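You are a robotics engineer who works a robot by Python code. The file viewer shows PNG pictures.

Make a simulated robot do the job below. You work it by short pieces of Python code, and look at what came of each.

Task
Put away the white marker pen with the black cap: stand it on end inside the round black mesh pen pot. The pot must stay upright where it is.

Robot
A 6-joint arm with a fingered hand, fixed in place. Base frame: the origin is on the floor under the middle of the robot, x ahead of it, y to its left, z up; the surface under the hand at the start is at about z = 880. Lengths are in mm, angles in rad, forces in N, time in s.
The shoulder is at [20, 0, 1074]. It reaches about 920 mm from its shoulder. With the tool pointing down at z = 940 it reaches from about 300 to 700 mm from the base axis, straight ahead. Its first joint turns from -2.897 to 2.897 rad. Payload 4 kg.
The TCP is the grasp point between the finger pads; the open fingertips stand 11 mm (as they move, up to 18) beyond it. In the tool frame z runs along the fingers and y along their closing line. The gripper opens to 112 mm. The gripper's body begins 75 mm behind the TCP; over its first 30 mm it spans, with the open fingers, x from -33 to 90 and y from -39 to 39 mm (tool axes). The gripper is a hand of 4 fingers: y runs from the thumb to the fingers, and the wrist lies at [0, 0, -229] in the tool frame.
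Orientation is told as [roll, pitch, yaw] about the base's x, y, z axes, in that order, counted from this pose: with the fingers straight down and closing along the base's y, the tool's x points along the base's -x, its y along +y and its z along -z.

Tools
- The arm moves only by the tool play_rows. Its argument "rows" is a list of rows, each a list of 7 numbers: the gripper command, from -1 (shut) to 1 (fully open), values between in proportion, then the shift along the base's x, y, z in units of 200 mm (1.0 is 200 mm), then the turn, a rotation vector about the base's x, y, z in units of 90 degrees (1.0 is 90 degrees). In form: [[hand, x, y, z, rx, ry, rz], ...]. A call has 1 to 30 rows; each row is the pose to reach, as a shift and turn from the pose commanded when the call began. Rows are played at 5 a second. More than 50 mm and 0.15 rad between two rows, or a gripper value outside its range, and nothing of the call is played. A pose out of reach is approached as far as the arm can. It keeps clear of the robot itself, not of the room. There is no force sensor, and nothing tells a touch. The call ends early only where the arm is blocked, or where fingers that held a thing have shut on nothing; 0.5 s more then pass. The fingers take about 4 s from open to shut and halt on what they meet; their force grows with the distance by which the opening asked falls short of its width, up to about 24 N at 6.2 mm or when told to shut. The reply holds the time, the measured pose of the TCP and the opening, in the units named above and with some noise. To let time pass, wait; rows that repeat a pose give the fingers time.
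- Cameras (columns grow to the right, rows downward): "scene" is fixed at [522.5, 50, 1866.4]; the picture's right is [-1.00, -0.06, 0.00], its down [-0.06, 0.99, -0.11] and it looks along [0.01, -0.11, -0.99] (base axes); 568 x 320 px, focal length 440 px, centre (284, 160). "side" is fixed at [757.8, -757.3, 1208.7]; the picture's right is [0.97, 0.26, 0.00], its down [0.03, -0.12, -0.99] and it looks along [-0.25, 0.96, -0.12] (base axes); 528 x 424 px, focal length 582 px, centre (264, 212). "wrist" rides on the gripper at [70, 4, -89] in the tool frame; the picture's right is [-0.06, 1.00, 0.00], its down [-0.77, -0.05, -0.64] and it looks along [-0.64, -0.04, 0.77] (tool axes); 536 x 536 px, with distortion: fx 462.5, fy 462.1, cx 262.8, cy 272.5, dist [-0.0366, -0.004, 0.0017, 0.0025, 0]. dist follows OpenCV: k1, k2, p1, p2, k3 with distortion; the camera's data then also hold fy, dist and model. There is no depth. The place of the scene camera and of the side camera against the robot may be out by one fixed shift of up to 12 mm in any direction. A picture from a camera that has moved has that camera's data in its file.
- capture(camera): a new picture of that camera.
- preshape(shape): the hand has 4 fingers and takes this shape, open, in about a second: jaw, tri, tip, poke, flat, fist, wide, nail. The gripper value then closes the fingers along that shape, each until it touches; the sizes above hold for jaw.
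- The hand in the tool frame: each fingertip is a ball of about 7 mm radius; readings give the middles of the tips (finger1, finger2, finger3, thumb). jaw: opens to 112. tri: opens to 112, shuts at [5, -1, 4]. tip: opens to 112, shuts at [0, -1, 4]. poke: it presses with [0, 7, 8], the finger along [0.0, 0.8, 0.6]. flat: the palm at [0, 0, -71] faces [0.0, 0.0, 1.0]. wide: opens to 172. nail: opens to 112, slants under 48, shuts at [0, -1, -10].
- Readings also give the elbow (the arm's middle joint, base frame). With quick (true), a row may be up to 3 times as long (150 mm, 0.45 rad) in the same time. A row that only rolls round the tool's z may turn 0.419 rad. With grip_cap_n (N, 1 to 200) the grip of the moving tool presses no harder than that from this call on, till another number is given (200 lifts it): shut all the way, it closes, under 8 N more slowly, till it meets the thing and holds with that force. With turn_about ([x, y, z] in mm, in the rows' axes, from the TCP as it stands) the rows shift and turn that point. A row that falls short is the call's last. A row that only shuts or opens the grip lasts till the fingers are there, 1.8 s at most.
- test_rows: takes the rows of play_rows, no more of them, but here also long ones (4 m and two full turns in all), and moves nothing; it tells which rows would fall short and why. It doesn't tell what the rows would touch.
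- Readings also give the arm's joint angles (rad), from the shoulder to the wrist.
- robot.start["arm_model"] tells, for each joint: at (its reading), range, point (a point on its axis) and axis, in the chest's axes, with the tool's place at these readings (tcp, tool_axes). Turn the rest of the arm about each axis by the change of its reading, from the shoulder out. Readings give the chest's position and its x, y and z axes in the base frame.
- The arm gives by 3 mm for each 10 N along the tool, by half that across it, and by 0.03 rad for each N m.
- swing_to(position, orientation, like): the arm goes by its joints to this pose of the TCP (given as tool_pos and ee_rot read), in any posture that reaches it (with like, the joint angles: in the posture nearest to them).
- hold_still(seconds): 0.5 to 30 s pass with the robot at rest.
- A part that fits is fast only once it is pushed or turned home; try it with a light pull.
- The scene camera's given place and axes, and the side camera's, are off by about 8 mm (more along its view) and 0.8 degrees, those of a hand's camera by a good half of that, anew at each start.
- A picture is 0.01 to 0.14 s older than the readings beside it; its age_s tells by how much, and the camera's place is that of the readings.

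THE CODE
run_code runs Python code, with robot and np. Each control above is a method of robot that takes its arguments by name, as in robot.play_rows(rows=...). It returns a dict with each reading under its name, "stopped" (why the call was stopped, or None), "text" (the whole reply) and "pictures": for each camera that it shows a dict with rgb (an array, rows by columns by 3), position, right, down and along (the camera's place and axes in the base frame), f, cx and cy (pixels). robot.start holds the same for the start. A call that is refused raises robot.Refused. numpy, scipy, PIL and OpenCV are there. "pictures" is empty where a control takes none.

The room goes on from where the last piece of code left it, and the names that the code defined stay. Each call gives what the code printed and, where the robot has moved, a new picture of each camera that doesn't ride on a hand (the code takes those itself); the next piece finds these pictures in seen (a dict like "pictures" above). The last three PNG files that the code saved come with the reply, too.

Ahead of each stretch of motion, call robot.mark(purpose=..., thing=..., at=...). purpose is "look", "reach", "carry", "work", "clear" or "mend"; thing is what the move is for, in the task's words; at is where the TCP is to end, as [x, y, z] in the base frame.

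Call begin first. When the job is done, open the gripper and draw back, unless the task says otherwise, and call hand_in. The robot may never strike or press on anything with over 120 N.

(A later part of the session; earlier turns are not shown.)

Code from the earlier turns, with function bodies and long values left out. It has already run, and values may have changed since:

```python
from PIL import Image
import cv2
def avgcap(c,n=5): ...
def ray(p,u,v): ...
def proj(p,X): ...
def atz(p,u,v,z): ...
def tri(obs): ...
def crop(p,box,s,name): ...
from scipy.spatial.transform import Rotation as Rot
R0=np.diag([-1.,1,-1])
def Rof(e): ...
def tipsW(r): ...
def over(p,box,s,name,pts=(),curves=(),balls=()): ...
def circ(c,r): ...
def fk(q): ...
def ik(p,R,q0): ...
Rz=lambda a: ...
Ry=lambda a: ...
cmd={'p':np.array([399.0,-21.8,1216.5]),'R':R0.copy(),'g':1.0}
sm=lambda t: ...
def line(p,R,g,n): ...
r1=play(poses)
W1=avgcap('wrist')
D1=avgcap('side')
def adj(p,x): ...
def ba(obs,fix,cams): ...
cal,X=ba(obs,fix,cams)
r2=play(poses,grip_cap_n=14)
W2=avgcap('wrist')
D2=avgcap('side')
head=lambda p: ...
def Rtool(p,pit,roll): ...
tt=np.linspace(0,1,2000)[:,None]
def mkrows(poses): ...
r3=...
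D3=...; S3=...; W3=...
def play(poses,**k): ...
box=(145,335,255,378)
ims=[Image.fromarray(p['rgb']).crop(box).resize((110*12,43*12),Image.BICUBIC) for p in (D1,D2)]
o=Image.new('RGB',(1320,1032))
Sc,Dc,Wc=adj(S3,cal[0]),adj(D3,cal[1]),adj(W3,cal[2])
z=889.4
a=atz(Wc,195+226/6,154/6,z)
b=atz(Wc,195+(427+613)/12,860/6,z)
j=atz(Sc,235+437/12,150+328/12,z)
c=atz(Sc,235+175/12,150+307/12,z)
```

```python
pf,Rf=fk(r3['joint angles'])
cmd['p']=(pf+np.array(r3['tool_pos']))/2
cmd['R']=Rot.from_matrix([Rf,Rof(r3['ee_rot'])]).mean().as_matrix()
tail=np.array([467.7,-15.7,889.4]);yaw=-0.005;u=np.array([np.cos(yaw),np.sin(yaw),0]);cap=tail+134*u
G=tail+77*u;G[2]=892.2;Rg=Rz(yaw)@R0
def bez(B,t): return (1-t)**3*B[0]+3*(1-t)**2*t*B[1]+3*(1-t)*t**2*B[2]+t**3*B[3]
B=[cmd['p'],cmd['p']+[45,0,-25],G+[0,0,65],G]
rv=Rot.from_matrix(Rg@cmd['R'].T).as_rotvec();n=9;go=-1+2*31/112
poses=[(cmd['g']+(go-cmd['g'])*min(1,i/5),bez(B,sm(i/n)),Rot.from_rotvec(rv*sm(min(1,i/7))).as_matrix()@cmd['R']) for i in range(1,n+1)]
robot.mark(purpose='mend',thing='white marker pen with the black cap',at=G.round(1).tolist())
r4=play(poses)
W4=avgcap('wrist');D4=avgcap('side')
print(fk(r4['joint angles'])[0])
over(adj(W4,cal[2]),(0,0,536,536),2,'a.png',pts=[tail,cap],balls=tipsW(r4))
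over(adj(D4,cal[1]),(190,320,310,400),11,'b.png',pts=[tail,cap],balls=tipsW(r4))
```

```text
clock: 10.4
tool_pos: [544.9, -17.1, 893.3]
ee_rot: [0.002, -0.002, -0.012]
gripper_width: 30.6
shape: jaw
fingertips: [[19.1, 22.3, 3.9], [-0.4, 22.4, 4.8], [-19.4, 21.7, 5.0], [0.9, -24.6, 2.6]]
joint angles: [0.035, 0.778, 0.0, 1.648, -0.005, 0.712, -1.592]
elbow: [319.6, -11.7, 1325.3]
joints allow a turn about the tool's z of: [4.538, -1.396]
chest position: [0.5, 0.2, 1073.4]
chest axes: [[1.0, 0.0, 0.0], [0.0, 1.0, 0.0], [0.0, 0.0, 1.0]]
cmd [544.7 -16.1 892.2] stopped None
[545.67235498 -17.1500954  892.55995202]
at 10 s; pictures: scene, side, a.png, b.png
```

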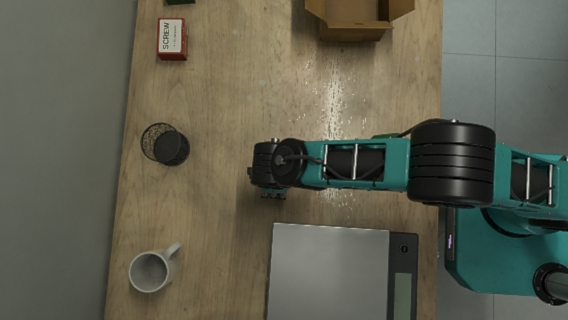

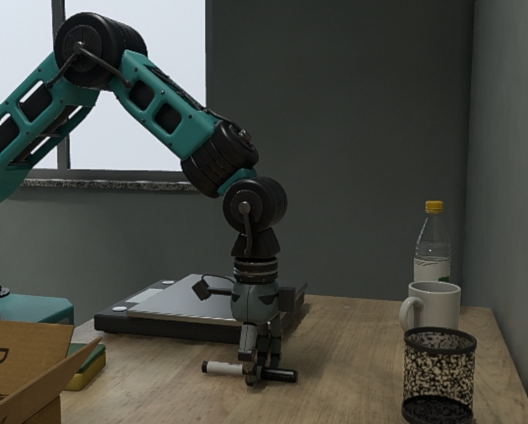

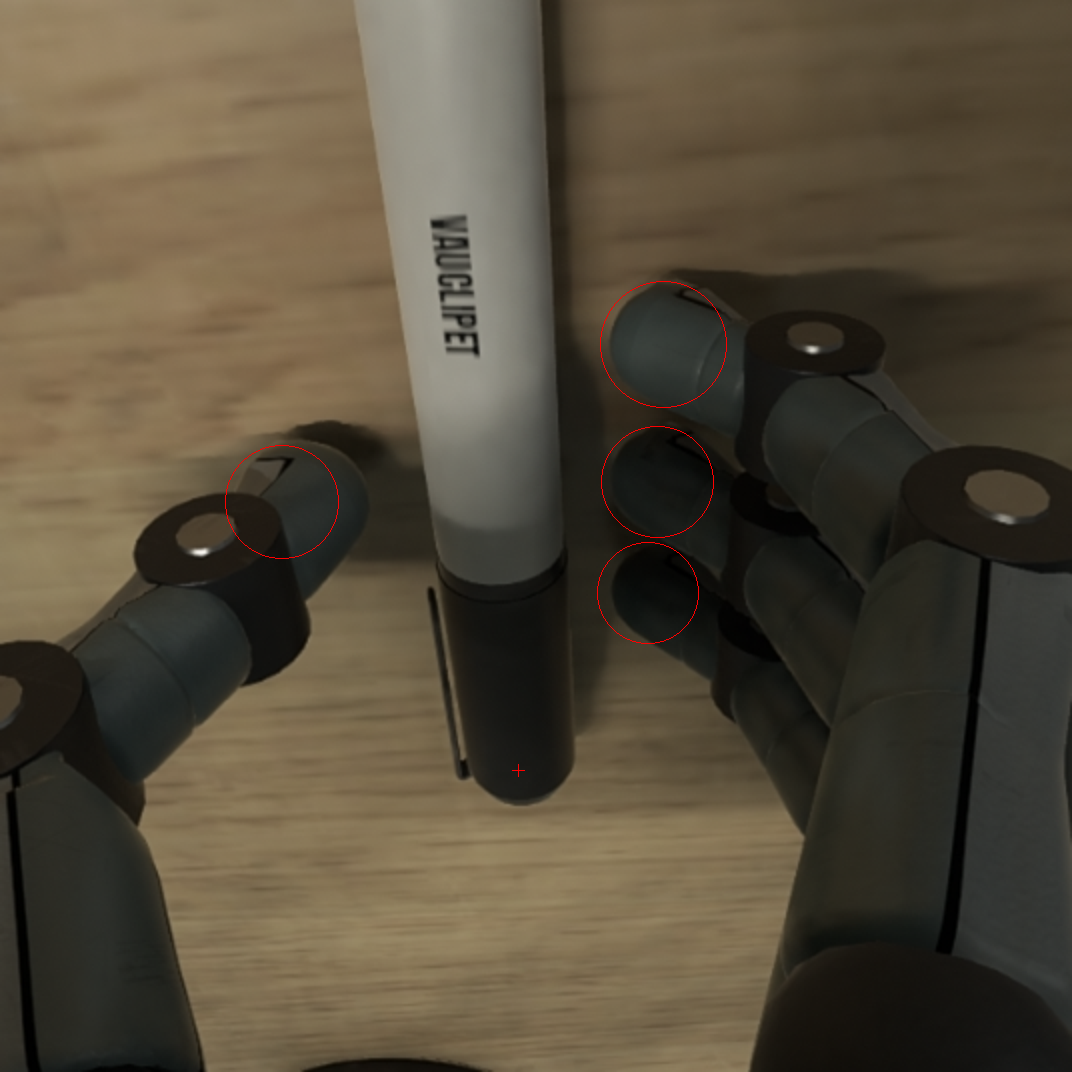

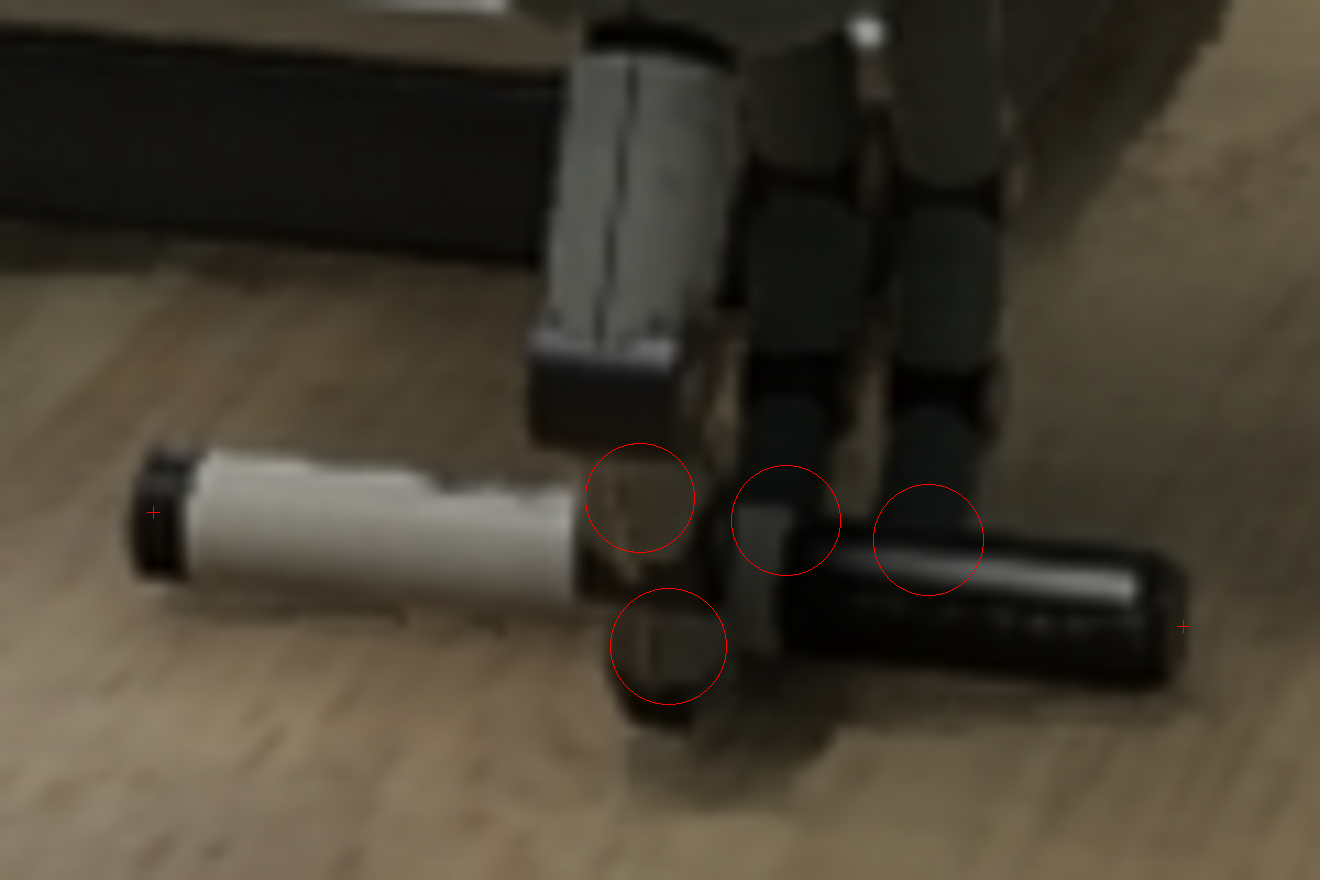

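```python
robot.mark(purpose='mend',thing='white marker pen with the black cap',at=(G+[0,0,24]).round(1).tolist())
r5=play([(-1,G,Rg)],grip_cap_n=3)
W5=robot.capture(camera='wrist')['pictures']['wrist']
crop(W5,(0,0,536,536),2,'a.png')
if 13<r5['gripper_width']<19.5:
    r6=play([(-1,G+[0,0,8*i],Rg) for i in (1,2,3)])
    W6=robot.capture(camera='wrist')['pictures']['wrist']
    crop(W6,(0,0,536,536),2,'b.png')
```

```text
clock: 11.7
tool_pos: [544.9, -17.0, 893.1]
ee_rot: [0.004, -0.002, -0.012]
gripper_width: 12.9
shape: jaw
fingertips: [[18.4, 12.7, 5.7], [0.2, 11.6, 4.5], [-18.4, 12.8, 4.4], [0.6, -15.9, 3.7]]
joint angles: [0.035, 0.778, 0.0, 1.649, -0.005, 0.712, -1.592]
elbow: [319.6, -11.7, 1325.3]
joints allow a turn about the tool's z of: [4.538, -1.396]
chest position: [0.5, 0.2, 1073.4]
chest axes: [[1.0, 0.0, 0.0], [0.0, 1.0, 0.0], [0.0, 0.0, 1.0]]
cmd [544.7 -16.1 892.2] stopped None
at 12 s; pictures: scene, side, a.png
```

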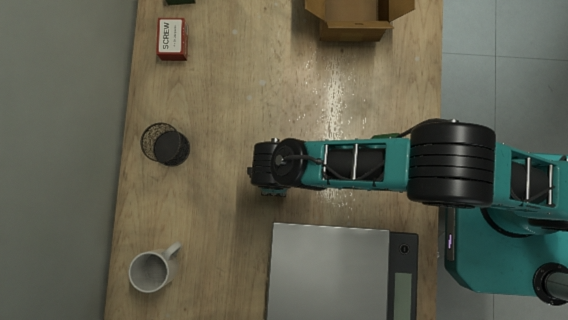

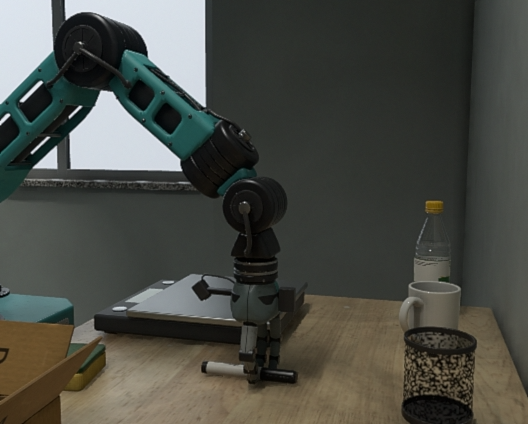

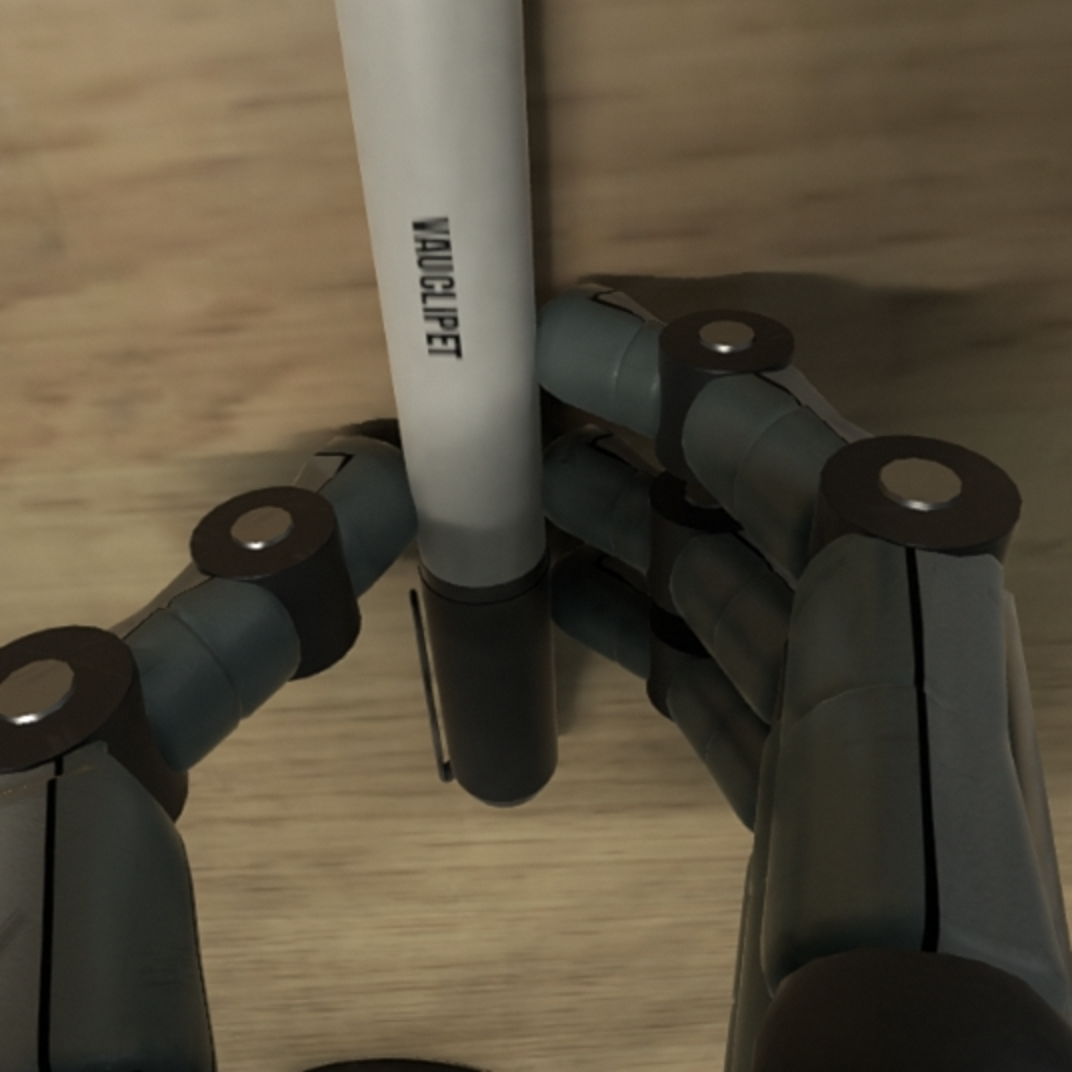

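```python
W5b=robot.capture(camera='wrist')['pictures']['wrist']
robot.mark(purpose='carry',thing='white marker pen with the black cap',at=(G+[0,0,24]).round(1).tolist())
r6=play([(-1,G+[0,0,8*i],Rg) for i in (1,2,3)])
W6=robot.capture(camera='wrist')['pictures']['wrist']
crop(W6,(0,0,536,536),2,'b.png')
def shift(A,B,box,m=20):
    g=lambda p:cv2.resize(cv2.cvtColor(p['rgb'],cv2.COLOR_RGB2GRAY),None,fx=4,fy=4,interpolation=cv2.INTER_CUBIC)
    a,b=g(A),g(B);x0,y0,x1,y1=[4*v for v in box];m*=4
    r=cv2.matchTemplate(b[y0-m:y1+m,x0-m:x1+m],a[y0:y1,x0:x1],cv2.TM_CCOEFF_NORMED);_,s,_,l=cv2.minMaxLoc(r)
    return ((l[0]-m)/4,(l[1]-m)/4,round(s,2))
boxes={'logo':(200,103,238,185),'joint':(220,282,265,305),'thumb':(112,248,150,280),'f1':(345,158,382,180)}
for k,b in boxes.items(): print(k,shift(W5,W5b,b),shift(W5,W6,b))
```

```text
clock: 12.7
tool_pos: [545.2, -16.4, 914.7]
ee_rot: [0.002, -0.002, -0.012]
gripper_width: 13.0
shape: jaw
fingertips: [[18.4, 12.7, 5.7], [0.5, 13.3, 5.1], [-18.4, 12.8, 4.4], [0.6, -15.9, 3.7]]
joint angles: [0.035, 0.74, 0.0, 1.639, -0.005, 0.761, -1.592]
elbow: [309.3, -10.5, 1338.8]
joints allow a turn about the tool's z of: [4.538, -1.396]
chest position: [0.5, 0.2, 1073.4]
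chest axes: [[1.0, 0.0, 0.0], [0.0, 1.0, 0.0], [0.0, 0.0, 1.0]]
cmd [544.7 -16.1 916.2] stopped None
logo (0.0, 0.0, 1.0) (2.75, -0.5, 0.99)
joint (0.0, 0.0, 1.0) (1.25, 0.0, 1.0)
thumb (0.0, 0.0, 1.0) (1.25, 0.0, 0.99)
f1 (0.0, 0.0, 1.0) (2.75, 0.0, 1.0)
at 13 s; pictures: scene, side, b.png
```

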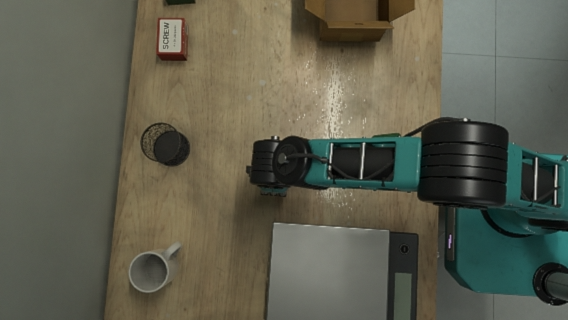

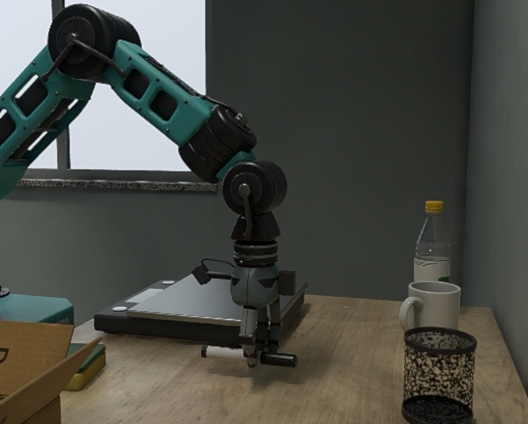

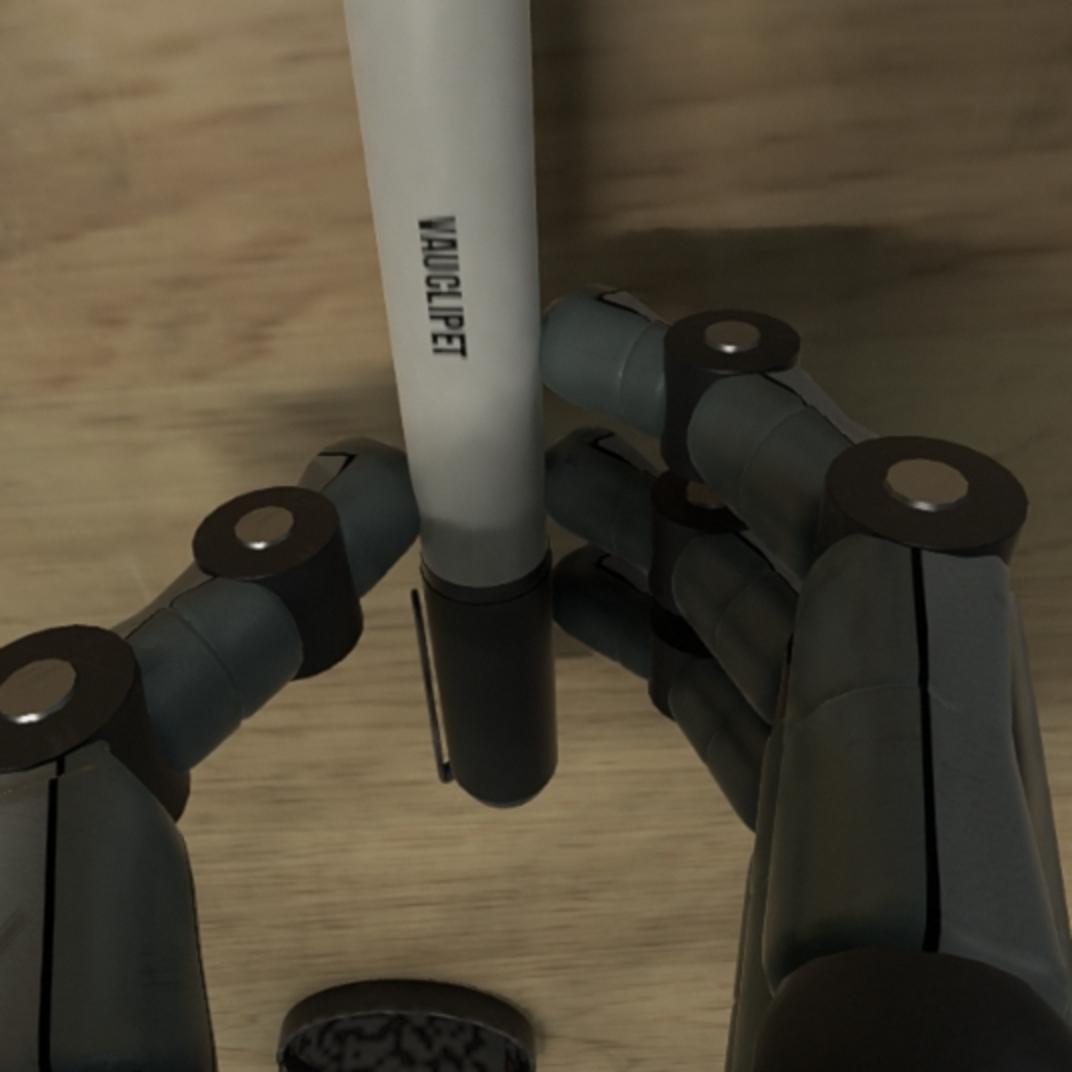

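```python
tailT=np.array([77,-0.5,3.5]);capT=np.array([-57,-1.5,3.5])
pot=np.array([780.5,-66,976.5]);pit=np.radians(70)
H=np.array([810,-68,1080.])
for _ in range(3): H=pot+[-2,0,22]-Rtool(H,pit,0)@tailT
p0=cmd['p'].copy()
B=[p0,p0+[0,0,120],H+[-130,10,60],H]
C=bez(B,tt);al=np.r_[0,np.cumsum(np.linalg.norm(np.diff(C,axis=0),axis=1))]
v=np.array([.35,.65,.9]+[1]*10+[.9,.7,.45,.2]);s_=np.cumsum(v)/v.sum()
r0=yaw-head(p0);carry=[];q=r6['joint angles']
for s in s_:
    p=np.array([np.interp(s*al[-1],al,C[:,k]) for k in range(3)])
    a=0.5*s+0.5*sm(s)
    R=Rtool(p,pit*a,r0*(1-a));carry.append((-1,p,R));q,e=ik(p,R,q)
    print(p.round(0),'tail',(p+R@tailT).round(0),'cam',(p+R@[90,0,-75]).round(0),q.round(2))
t=robot.test_rows(rows=mkrows(carry))['text'];print(t)
if t.startswith('every row'):
    robot.mark(purpose='carry',thing='white marker pen with the black cap',at=H.round(1).tolist())
    r7=play(carry)
    W7,D7,S7=[robot.capture(camera=c)['pictures'][c] for c in('wrist','side','scene')]
    R7=Rof(r7['ee_rot']);p7=np.array(r7['tool_pos']);pp=[p7+R7@capT,p7+R7@tailT]
    cs=[circ([780.5,-66,974],39),circ([780.5,-66,884],39)]
    for k,b in boxes.items(): print(k,shift(W6,W7,b))
    crop(W7,(0,0,536,536),2,'a.png')
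    over(adj(D7,cal[1]),(328,194,528,424),5,'b.png',pts=pp,balls=tipsW(r7),curves=cs)
    over(adj(S7,cal[0]),(70,70,250,200),7,'c.png',pts=pp,balls=tipsW(r7),curves=cs)
```

```text
[545. -16. 925.] tail [468. -16. 920.] cam [454. -16. 999.] [ 0.03  0.72 -0.    1.65  0.    0.76 -1.6 ]
[547. -17. 942.] tail [470. -17. 934.] cam [ 453.  -16. 1012.] [ 0.03  0.68  0.    1.66  0.    0.75 -1.6 ]
[552. -18. 964.] tail [475. -18. 952.] cam [ 454.  -17. 1029.] [ 0.03  0.63 -0.    1.68  0.    0.72 -1.59]
[561. -21. 988.] tail [486. -20. 970.] cam [ 458.  -19. 1044.] [ 0.04  0.58 -0.    1.7   0.    0.68 -1.59]
[ 573.  -25. 1010.] tail [500. -23. 985.] cam [ 466.  -22. 1057.] [ 0.04  0.54 -0.    1.71  0.    0.62 -1.59]
[ 588.  -29. 1030.] tail [518. -27. 998.] cam [ 477.  -25. 1066.] [ 0.05  0.51  0.    1.71  0.    0.54 -1.59]
[ 606.  -33. 1048.] tail [ 540.  -31. 1009.] cam [ 492.  -28. 1072.] [ 0.06  0.49 -0.    1.72  0.    0.45 -1.59]
[ 626.  -38. 1063.] tail [ 564.  -36. 1017.] cam [ 510.  -32. 1075.] [ 0.06  0.48 -0.    1.72  0.    0.35 -1.58]
[ 648.  -44. 1075.] tail [ 592.  -41. 1023.] cam [ 531.  -36. 1074.] [ 0.07  0.5  -0.    1.71  0.    0.24 -1.58]
[ 672.  -49. 1084.] tail [ 621.  -46. 1026.] cam [ 556.  -41. 1071.] [ 0.07  0.52  0.    1.69  0.    0.12 -1.58]
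[ 696.  -53. 1089.] tail [ 652.  -51. 1026.] cam [ 582.  -45. 1064.] [ 0.08  0.56 -0.    1.67  0.    0.01 -1.58]
[ 722.  -58. 1090.] tail [ 683.  -55. 1024.] cam [ 610.  -49. 1055.] [ 0.08  0.61  0.    1.63  0.   -0.1  -1.58]
[ 747.  -62. 1089.] tail [ 714.  -59. 1019.] cam [ 639.  -53. 1044.] [ 0.08  0.67 -0.    1.58  0.   -0.19 -1.57]
[ 769.  -64. 1084.] tail [ 741.  -63. 1012.] cam [ 664.  -55. 1033.] [ 0.09  0.73 -0.    1.53  0.   -0.26 -1.57]
[ 786.  -66. 1078.] tail [ 761.  -65. 1006.] cam [ 683.  -57. 1023.] [ 0.09  0.78  0.    1.48  0.   -0.3  -1.57]
[ 797.  -67. 1074.] tail [ 773.  -66. 1001.] cam [ 695.  -58. 1016.] [ 0.09  0.81  0.    1.44  0.   -0.32 -1.57]
[ 802.  -67. 1072.] tail [779. -66. 998.] cam [ 701.  -59. 1013.] [ 0.09  0.83  0.    1.42  0.   -0.33 -1.57]
every row is in reach
fingertips at the last pose, as now bent (base frame): [[801.0, -54.0, 1053.0], [807.0, -55.0, 1071.0], [814.0, -56.0, 1088.0], [803.0, -84.0, 1071.0]]
clock: 16.4
tool_pos: [802.3, -68.3, 1073.0]
ee_rot: [0.007, -1.224, -0.096]
gripper_width: 13.0
shape: jaw
fingertips: [[18.4, 12.7, 5.7], [0.5, 13.3, 5.1], [-18.4, 12.8, 4.4], [0.6, -15.9, 3.7]]
joint angles: [0.086, 0.827, 0.0, 1.421, 0.002, -0.33, -1.567]
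elbow: [328.9, -26.2, 1311.3]
joints allow a turn about the tool's z of: [4.538, -1.396]
chest position: [0.5, 0.2, 1073.4]
chest axes: [[1.0, 0.0, 0.0], [0.0, 1.0, 0.0], [0.0, 0.0, 1.0]]
cmd [ 801.5  -67.5 1072.1] stopped None
logo (0.25, 0.0, 0.99)
joint (-0.25, -0.25, 0.88)
thumb (1.0, -1.25, 0.68)
f1 (6.25, -0.5, 0.57)
at 16 s; pictures: scene, side, a.png, b.png, c.png
```

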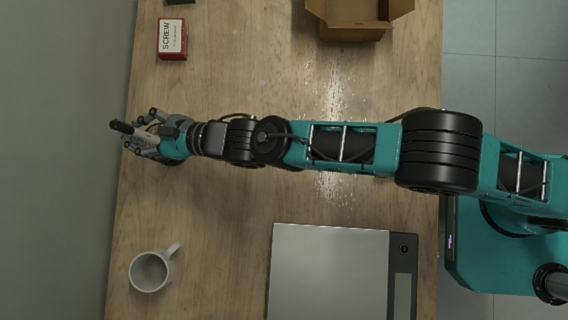

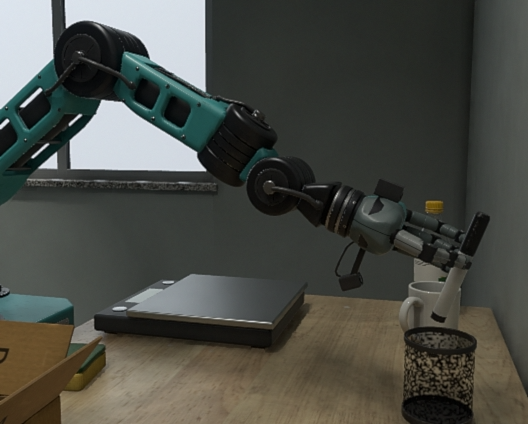

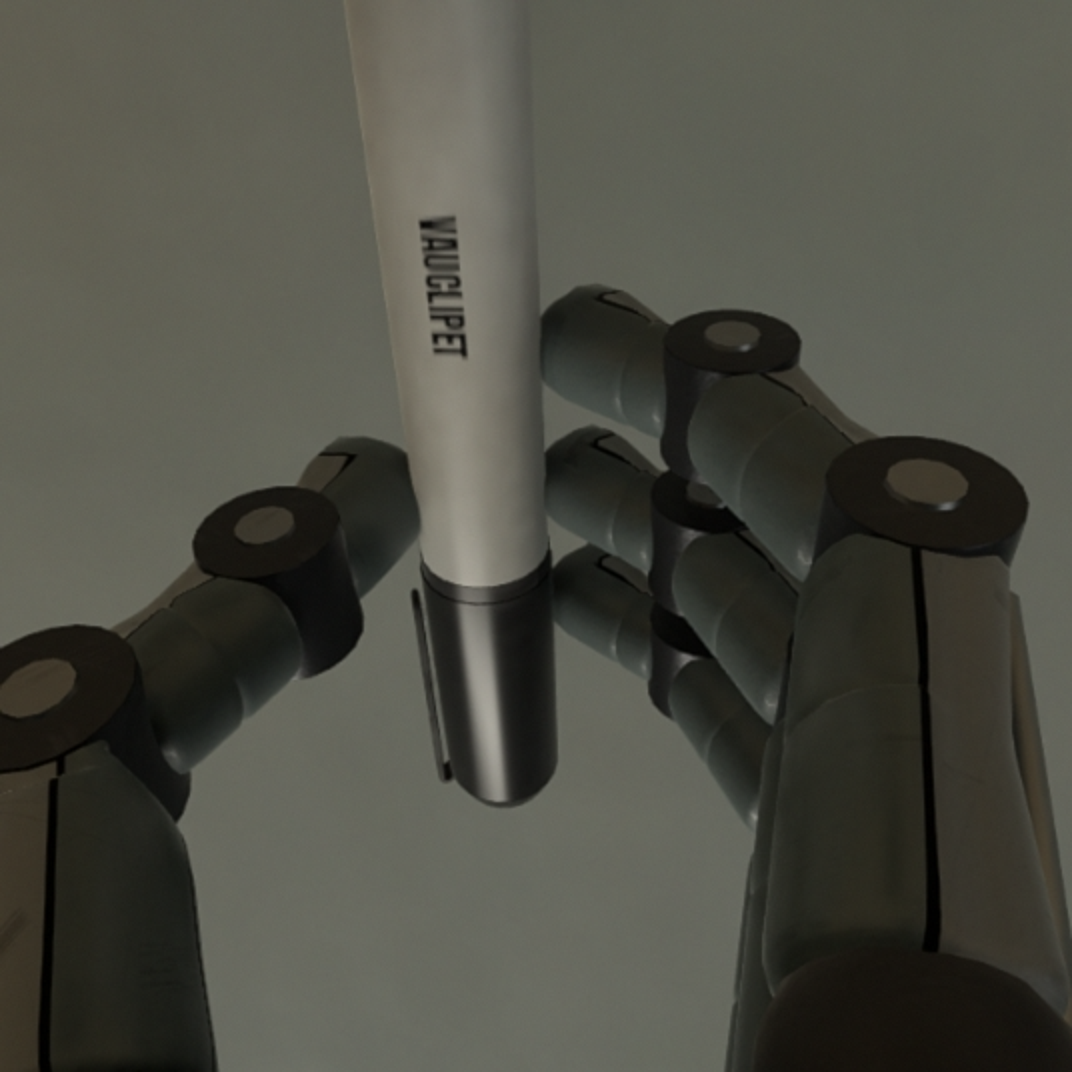

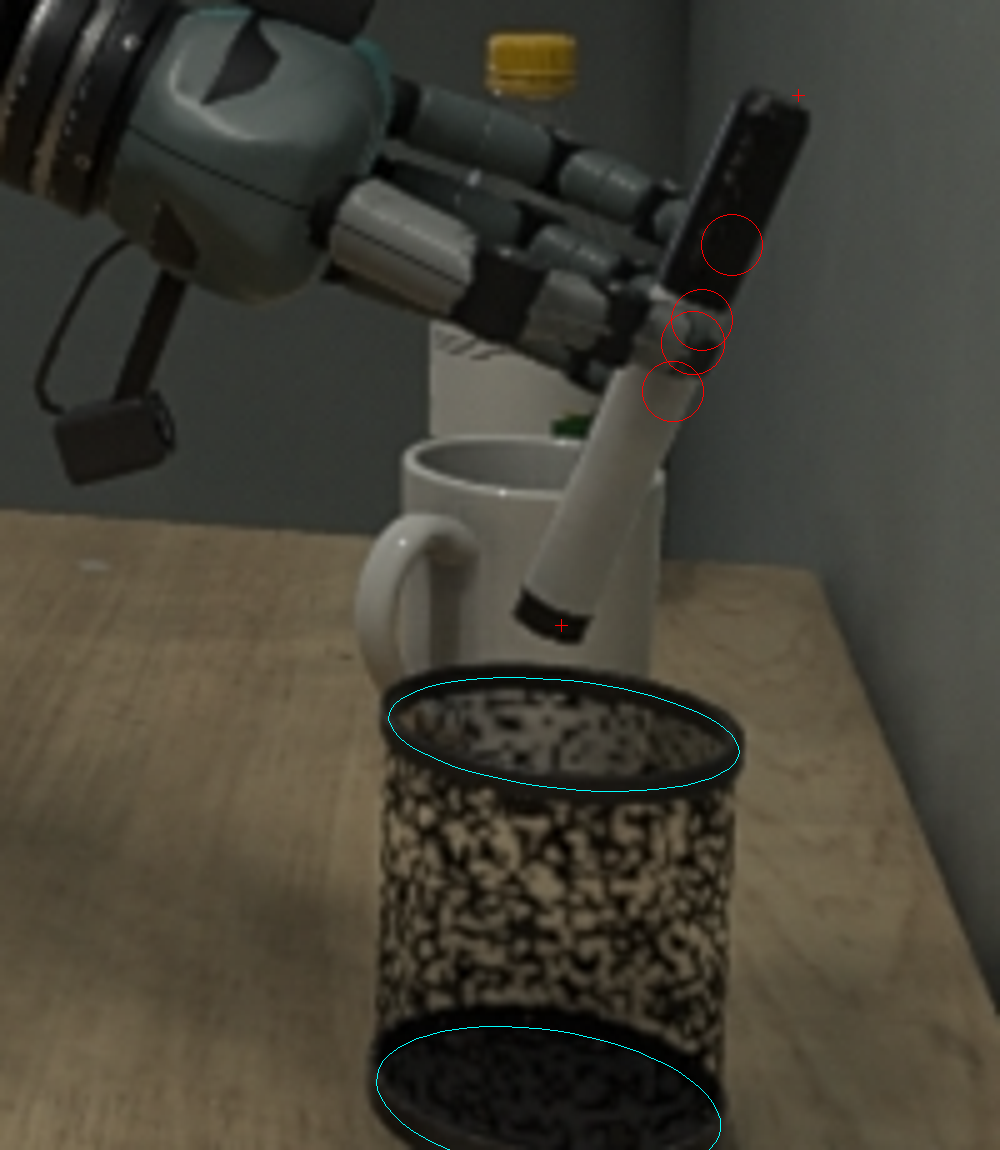

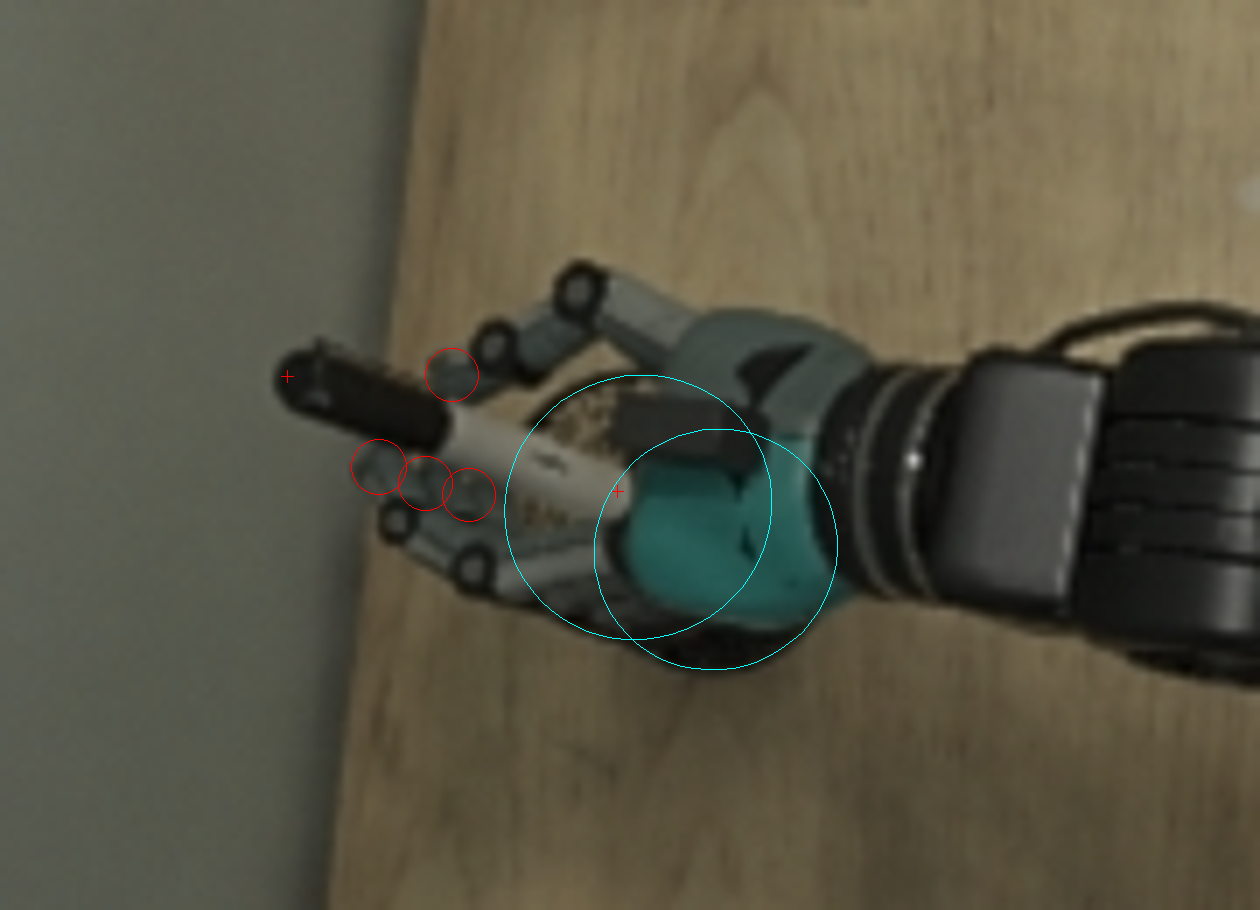

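```python
pot=np.array([783,-67,974.]);rim=circ(pot,39.5)
t_=np.linspace(0,2*np.pi,360);rim=pot+39.5*np.stack([np.cos(t_),np.sin(t_),0*t_],1)
def clear(p,R,dy):
    ch=np.array([[19,13+dy,4.5],[19,25+dy,-8],[19,37+dy*.8,-31],[19,20,-72]])
    Q=np.concatenate([np.linspace(ch[i],ch[i+1],15) for i in range(3)])@R.T+p
    return np.linalg.norm(Q[:,None]-rim,axis=2).min()-8-2.5
for z in np.arange(1010,990,-1.):
    E=np.array([pot[0]+13,pot[1]-5,z]);RE=Rtool(E,pit,0)
    c=min(clear(E,RE,d) for d in(0,5,10,14))
    if c<5: break
Q=np.linspace(tailT,capT,50)@RE.T+E
print(E,c,'tail',E+RE@tailT,'pen-rim',np.linalg.norm(Q[:,None]-rim,axis=2).min()-11,'cam',E+RE@[90,0,-75],E+RE@[33,0,-71])
robot.mark(purpose='carry',thing='white marker pen with the black cap',at=E.round(1).tolist())
r8=play(line(E,RE,-1,7))
W8,D8,S8=[robot.capture(camera=c)['pictures'][c] for c in('wrist','side','scene')]
for k in('logo','joint'): print(k,shift(W7,W8,boxes[k]))
over(adj(D8,cal[1]),(328,224,528,424),6,'b.png',curves=cs)
over(adj(S8,cal[0]),(90,90,250,190),8,'c.png',curves=cs)
```

```text
[ 796.  -72. 1004.] 4.954399394496209 tail [773.00574551 -70.36866005 930.4465977 ] pen-rim 19.292577848003248 cam [695.17430356 -62.64503847 945.07917488] [718.32876996 -64.79339103 997.27357369]
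clock: 18.3
tool_pos: [796.8, -72.0, 1003.7]
ee_rot: [0.007, -1.224, -0.094]
gripper_width: 12.5
shape: jaw
fingertips: [[18.8, 13.2, 3.9], [0.5, 13.3, 5.1], [-18.4, 12.8, 4.4], [0.6, -15.9, 3.7]]
joint angles: [0.096, 0.923, 0.0, 1.475, -0.01, -0.482, -1.576]
elbow: [350.0, -34.7, 1278.1]
joints allow a turn about the tool's z of: [4.538, -1.396]
chest position: [0.4, 0.2, 1073.4]
chest axes: [[1.0, 0.0, 0.0001], [0.0, 1.0, 0.0], [-0.0001, 0.0, 1.0]]
cmd [ 796.  -72. 1004.] stopped None
logo (-1.75, 9.5, 0.26)
joint (-0.5, 0.0, 1.0)
at 18 s; pictures: scene, side, b.png, c.png
```

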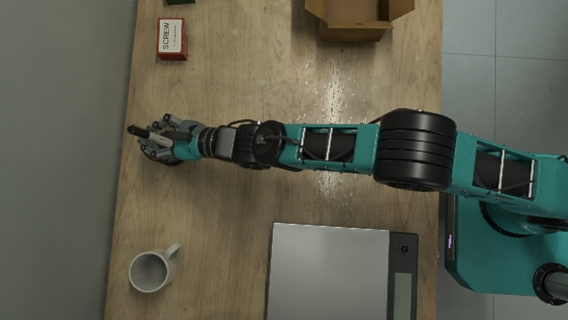

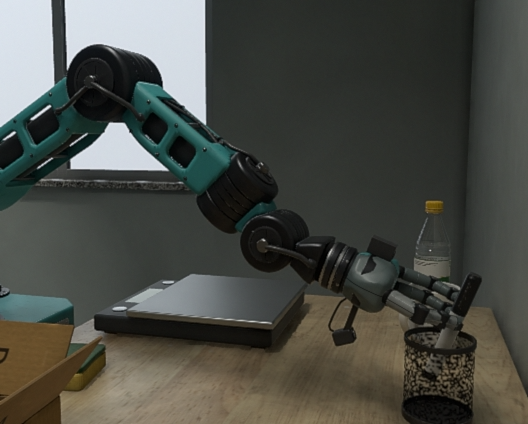

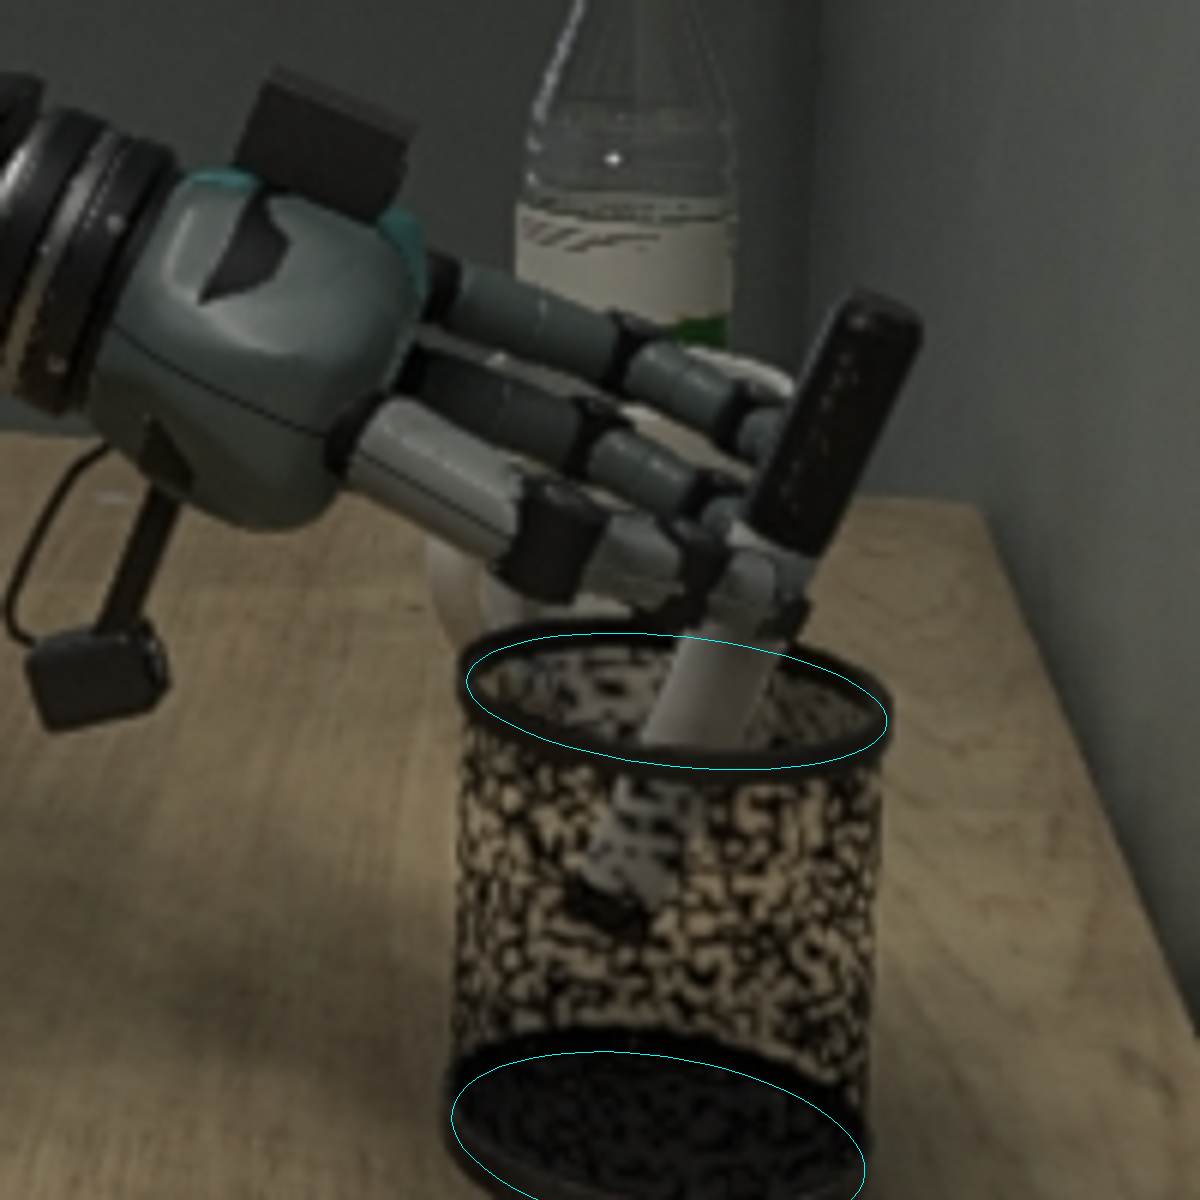

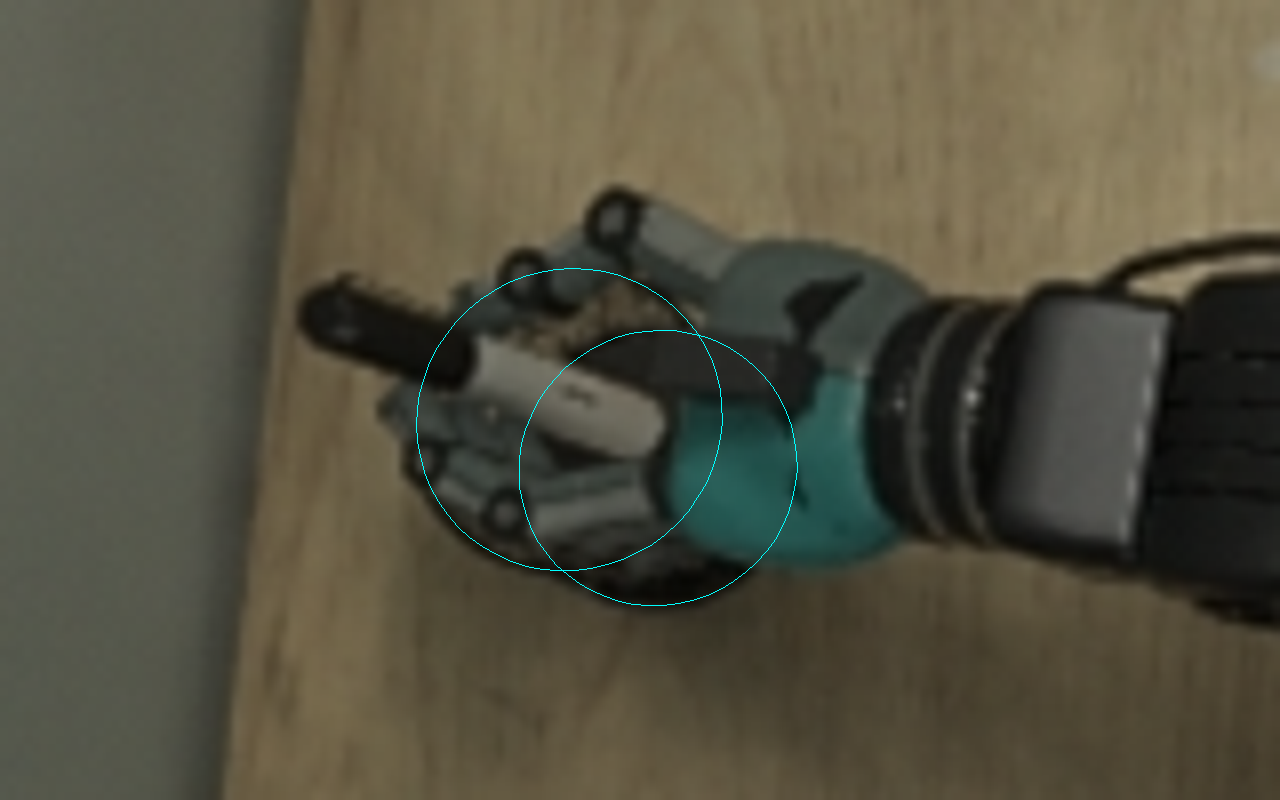

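```python
F=E+[-130,12,120];g1=-1+2*34/112;n=10
poses=[(g1,E,RE)]+[(g1+(0.3-g1)*max(0,i-2)/(n-2),E+(F-E)*sm(i/n),RE) for i in range(1,n+1)]
t=robot.test_rows(rows=mkrows(poses))['text'];print(t)
if t.startswith('every row'):
    robot.mark(purpose='clear',thing='white marker pen with the black cap',at=F.round(1).tolist())
    r9=play(poses)
    W9,D9,S9=[avgcap(c,3) for c in('wrist','side','scene')]
    crop(W9,(0,0,536,536),1,'a.png')
    over(adj(D9,cal[1]),(368,264,528,424),6,'b.png',curves=cs)
    over(adj(S9,cal[0]),(90,90,250,190),8,'c.png',curves=cs)
```

```text
every row is in reach
fingertips at the last pose, as now bent (base frame): [[664.0, -47.0, 1105.0], [672.0, -47.0, 1123.0], [678.0, -48.0, 1140.0], [667.0, -76.0, 1123.0]]
clock: 22.2
tool_pos: [665.8, -61.3, 1124.6]
ee_rot: [0.007, -1.224, -0.094]
gripper_width: 68.6
shape: jaw
fingertips: [[19.1, 40.9, 5.1], [0.3, 40.6, 4.9], [-18.6, 42.1, 4.7], [0.1, -42.1, 2.9]]
joint angles: [0.099, 0.463, 0.0, 1.96, -0.014, -0.504, -1.58]
elbow: [225.3, -20.6, 1403.2]
joints allow a turn about the tool's z of: [4.538, -1.396]
chest position: [0.4, 0.2, 1073.4]
chest axes: [[1.0, 0.0, 0.0001], [0.0, 1.0, 0.0], [-0.0001, 0.0, 1.0]]
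cmd [ 666.  -60. 1124.] stopped None
at 22 s; pictures: scene, side, a.png, b.png, c.png
```

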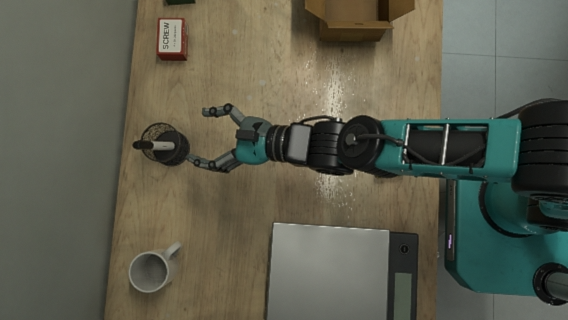

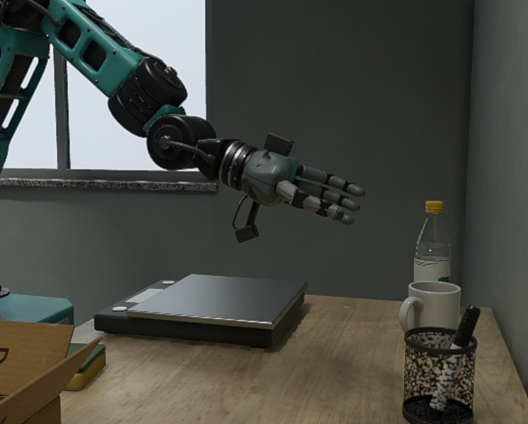

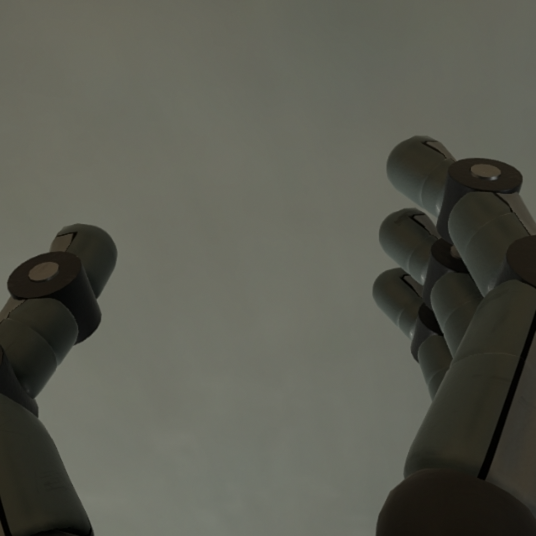

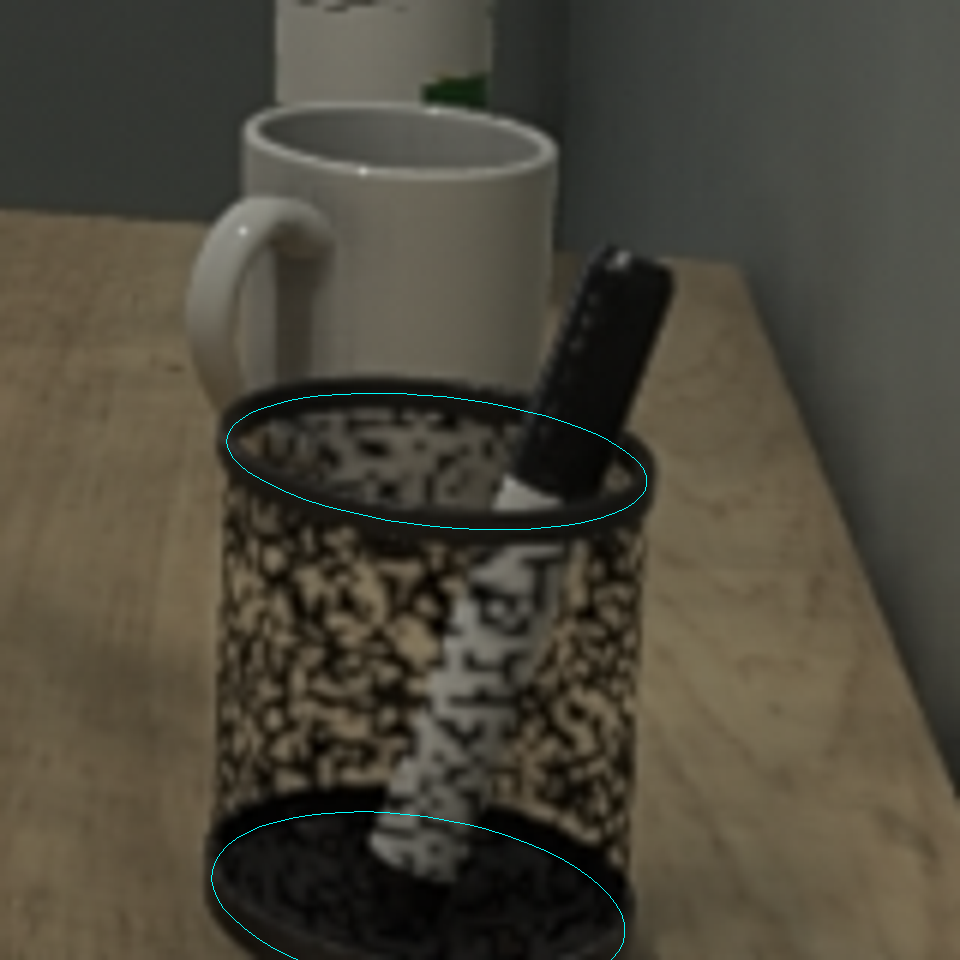

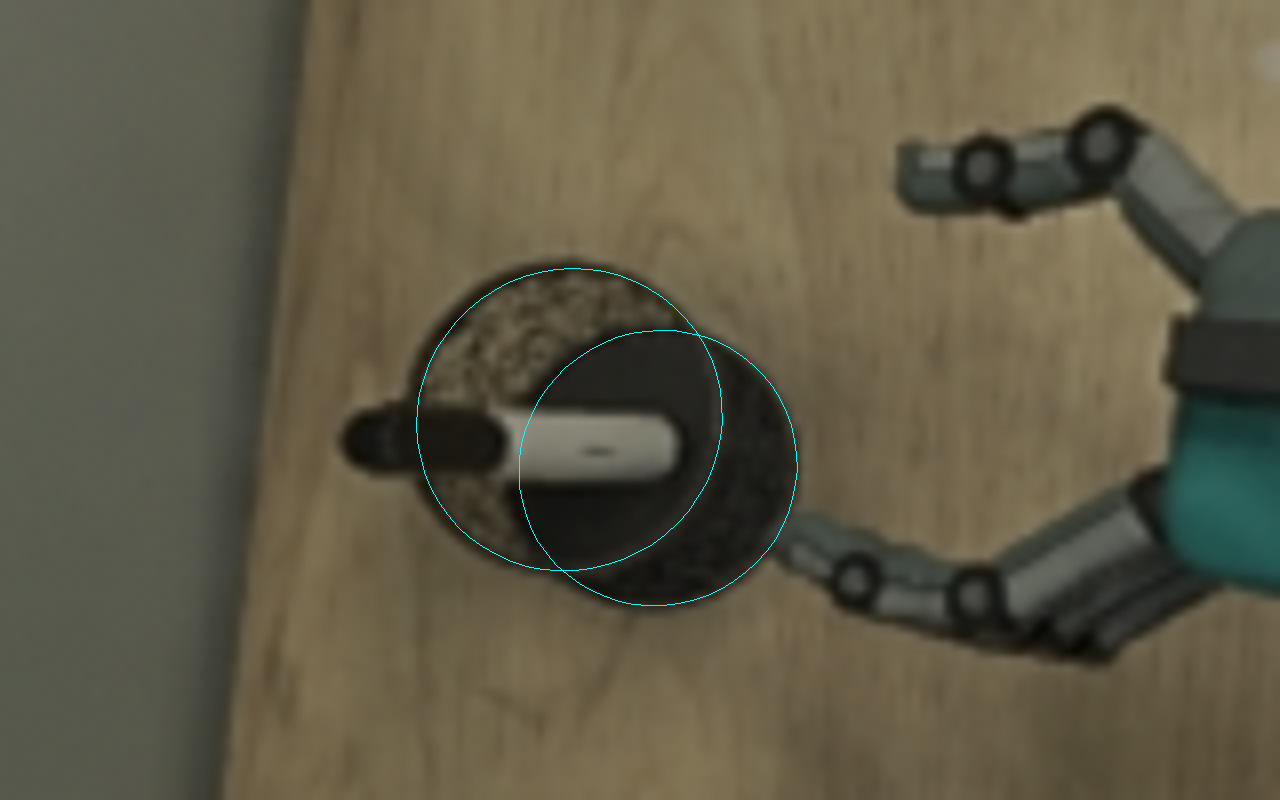

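Request:
hand_in()

```text
Handed in.
```

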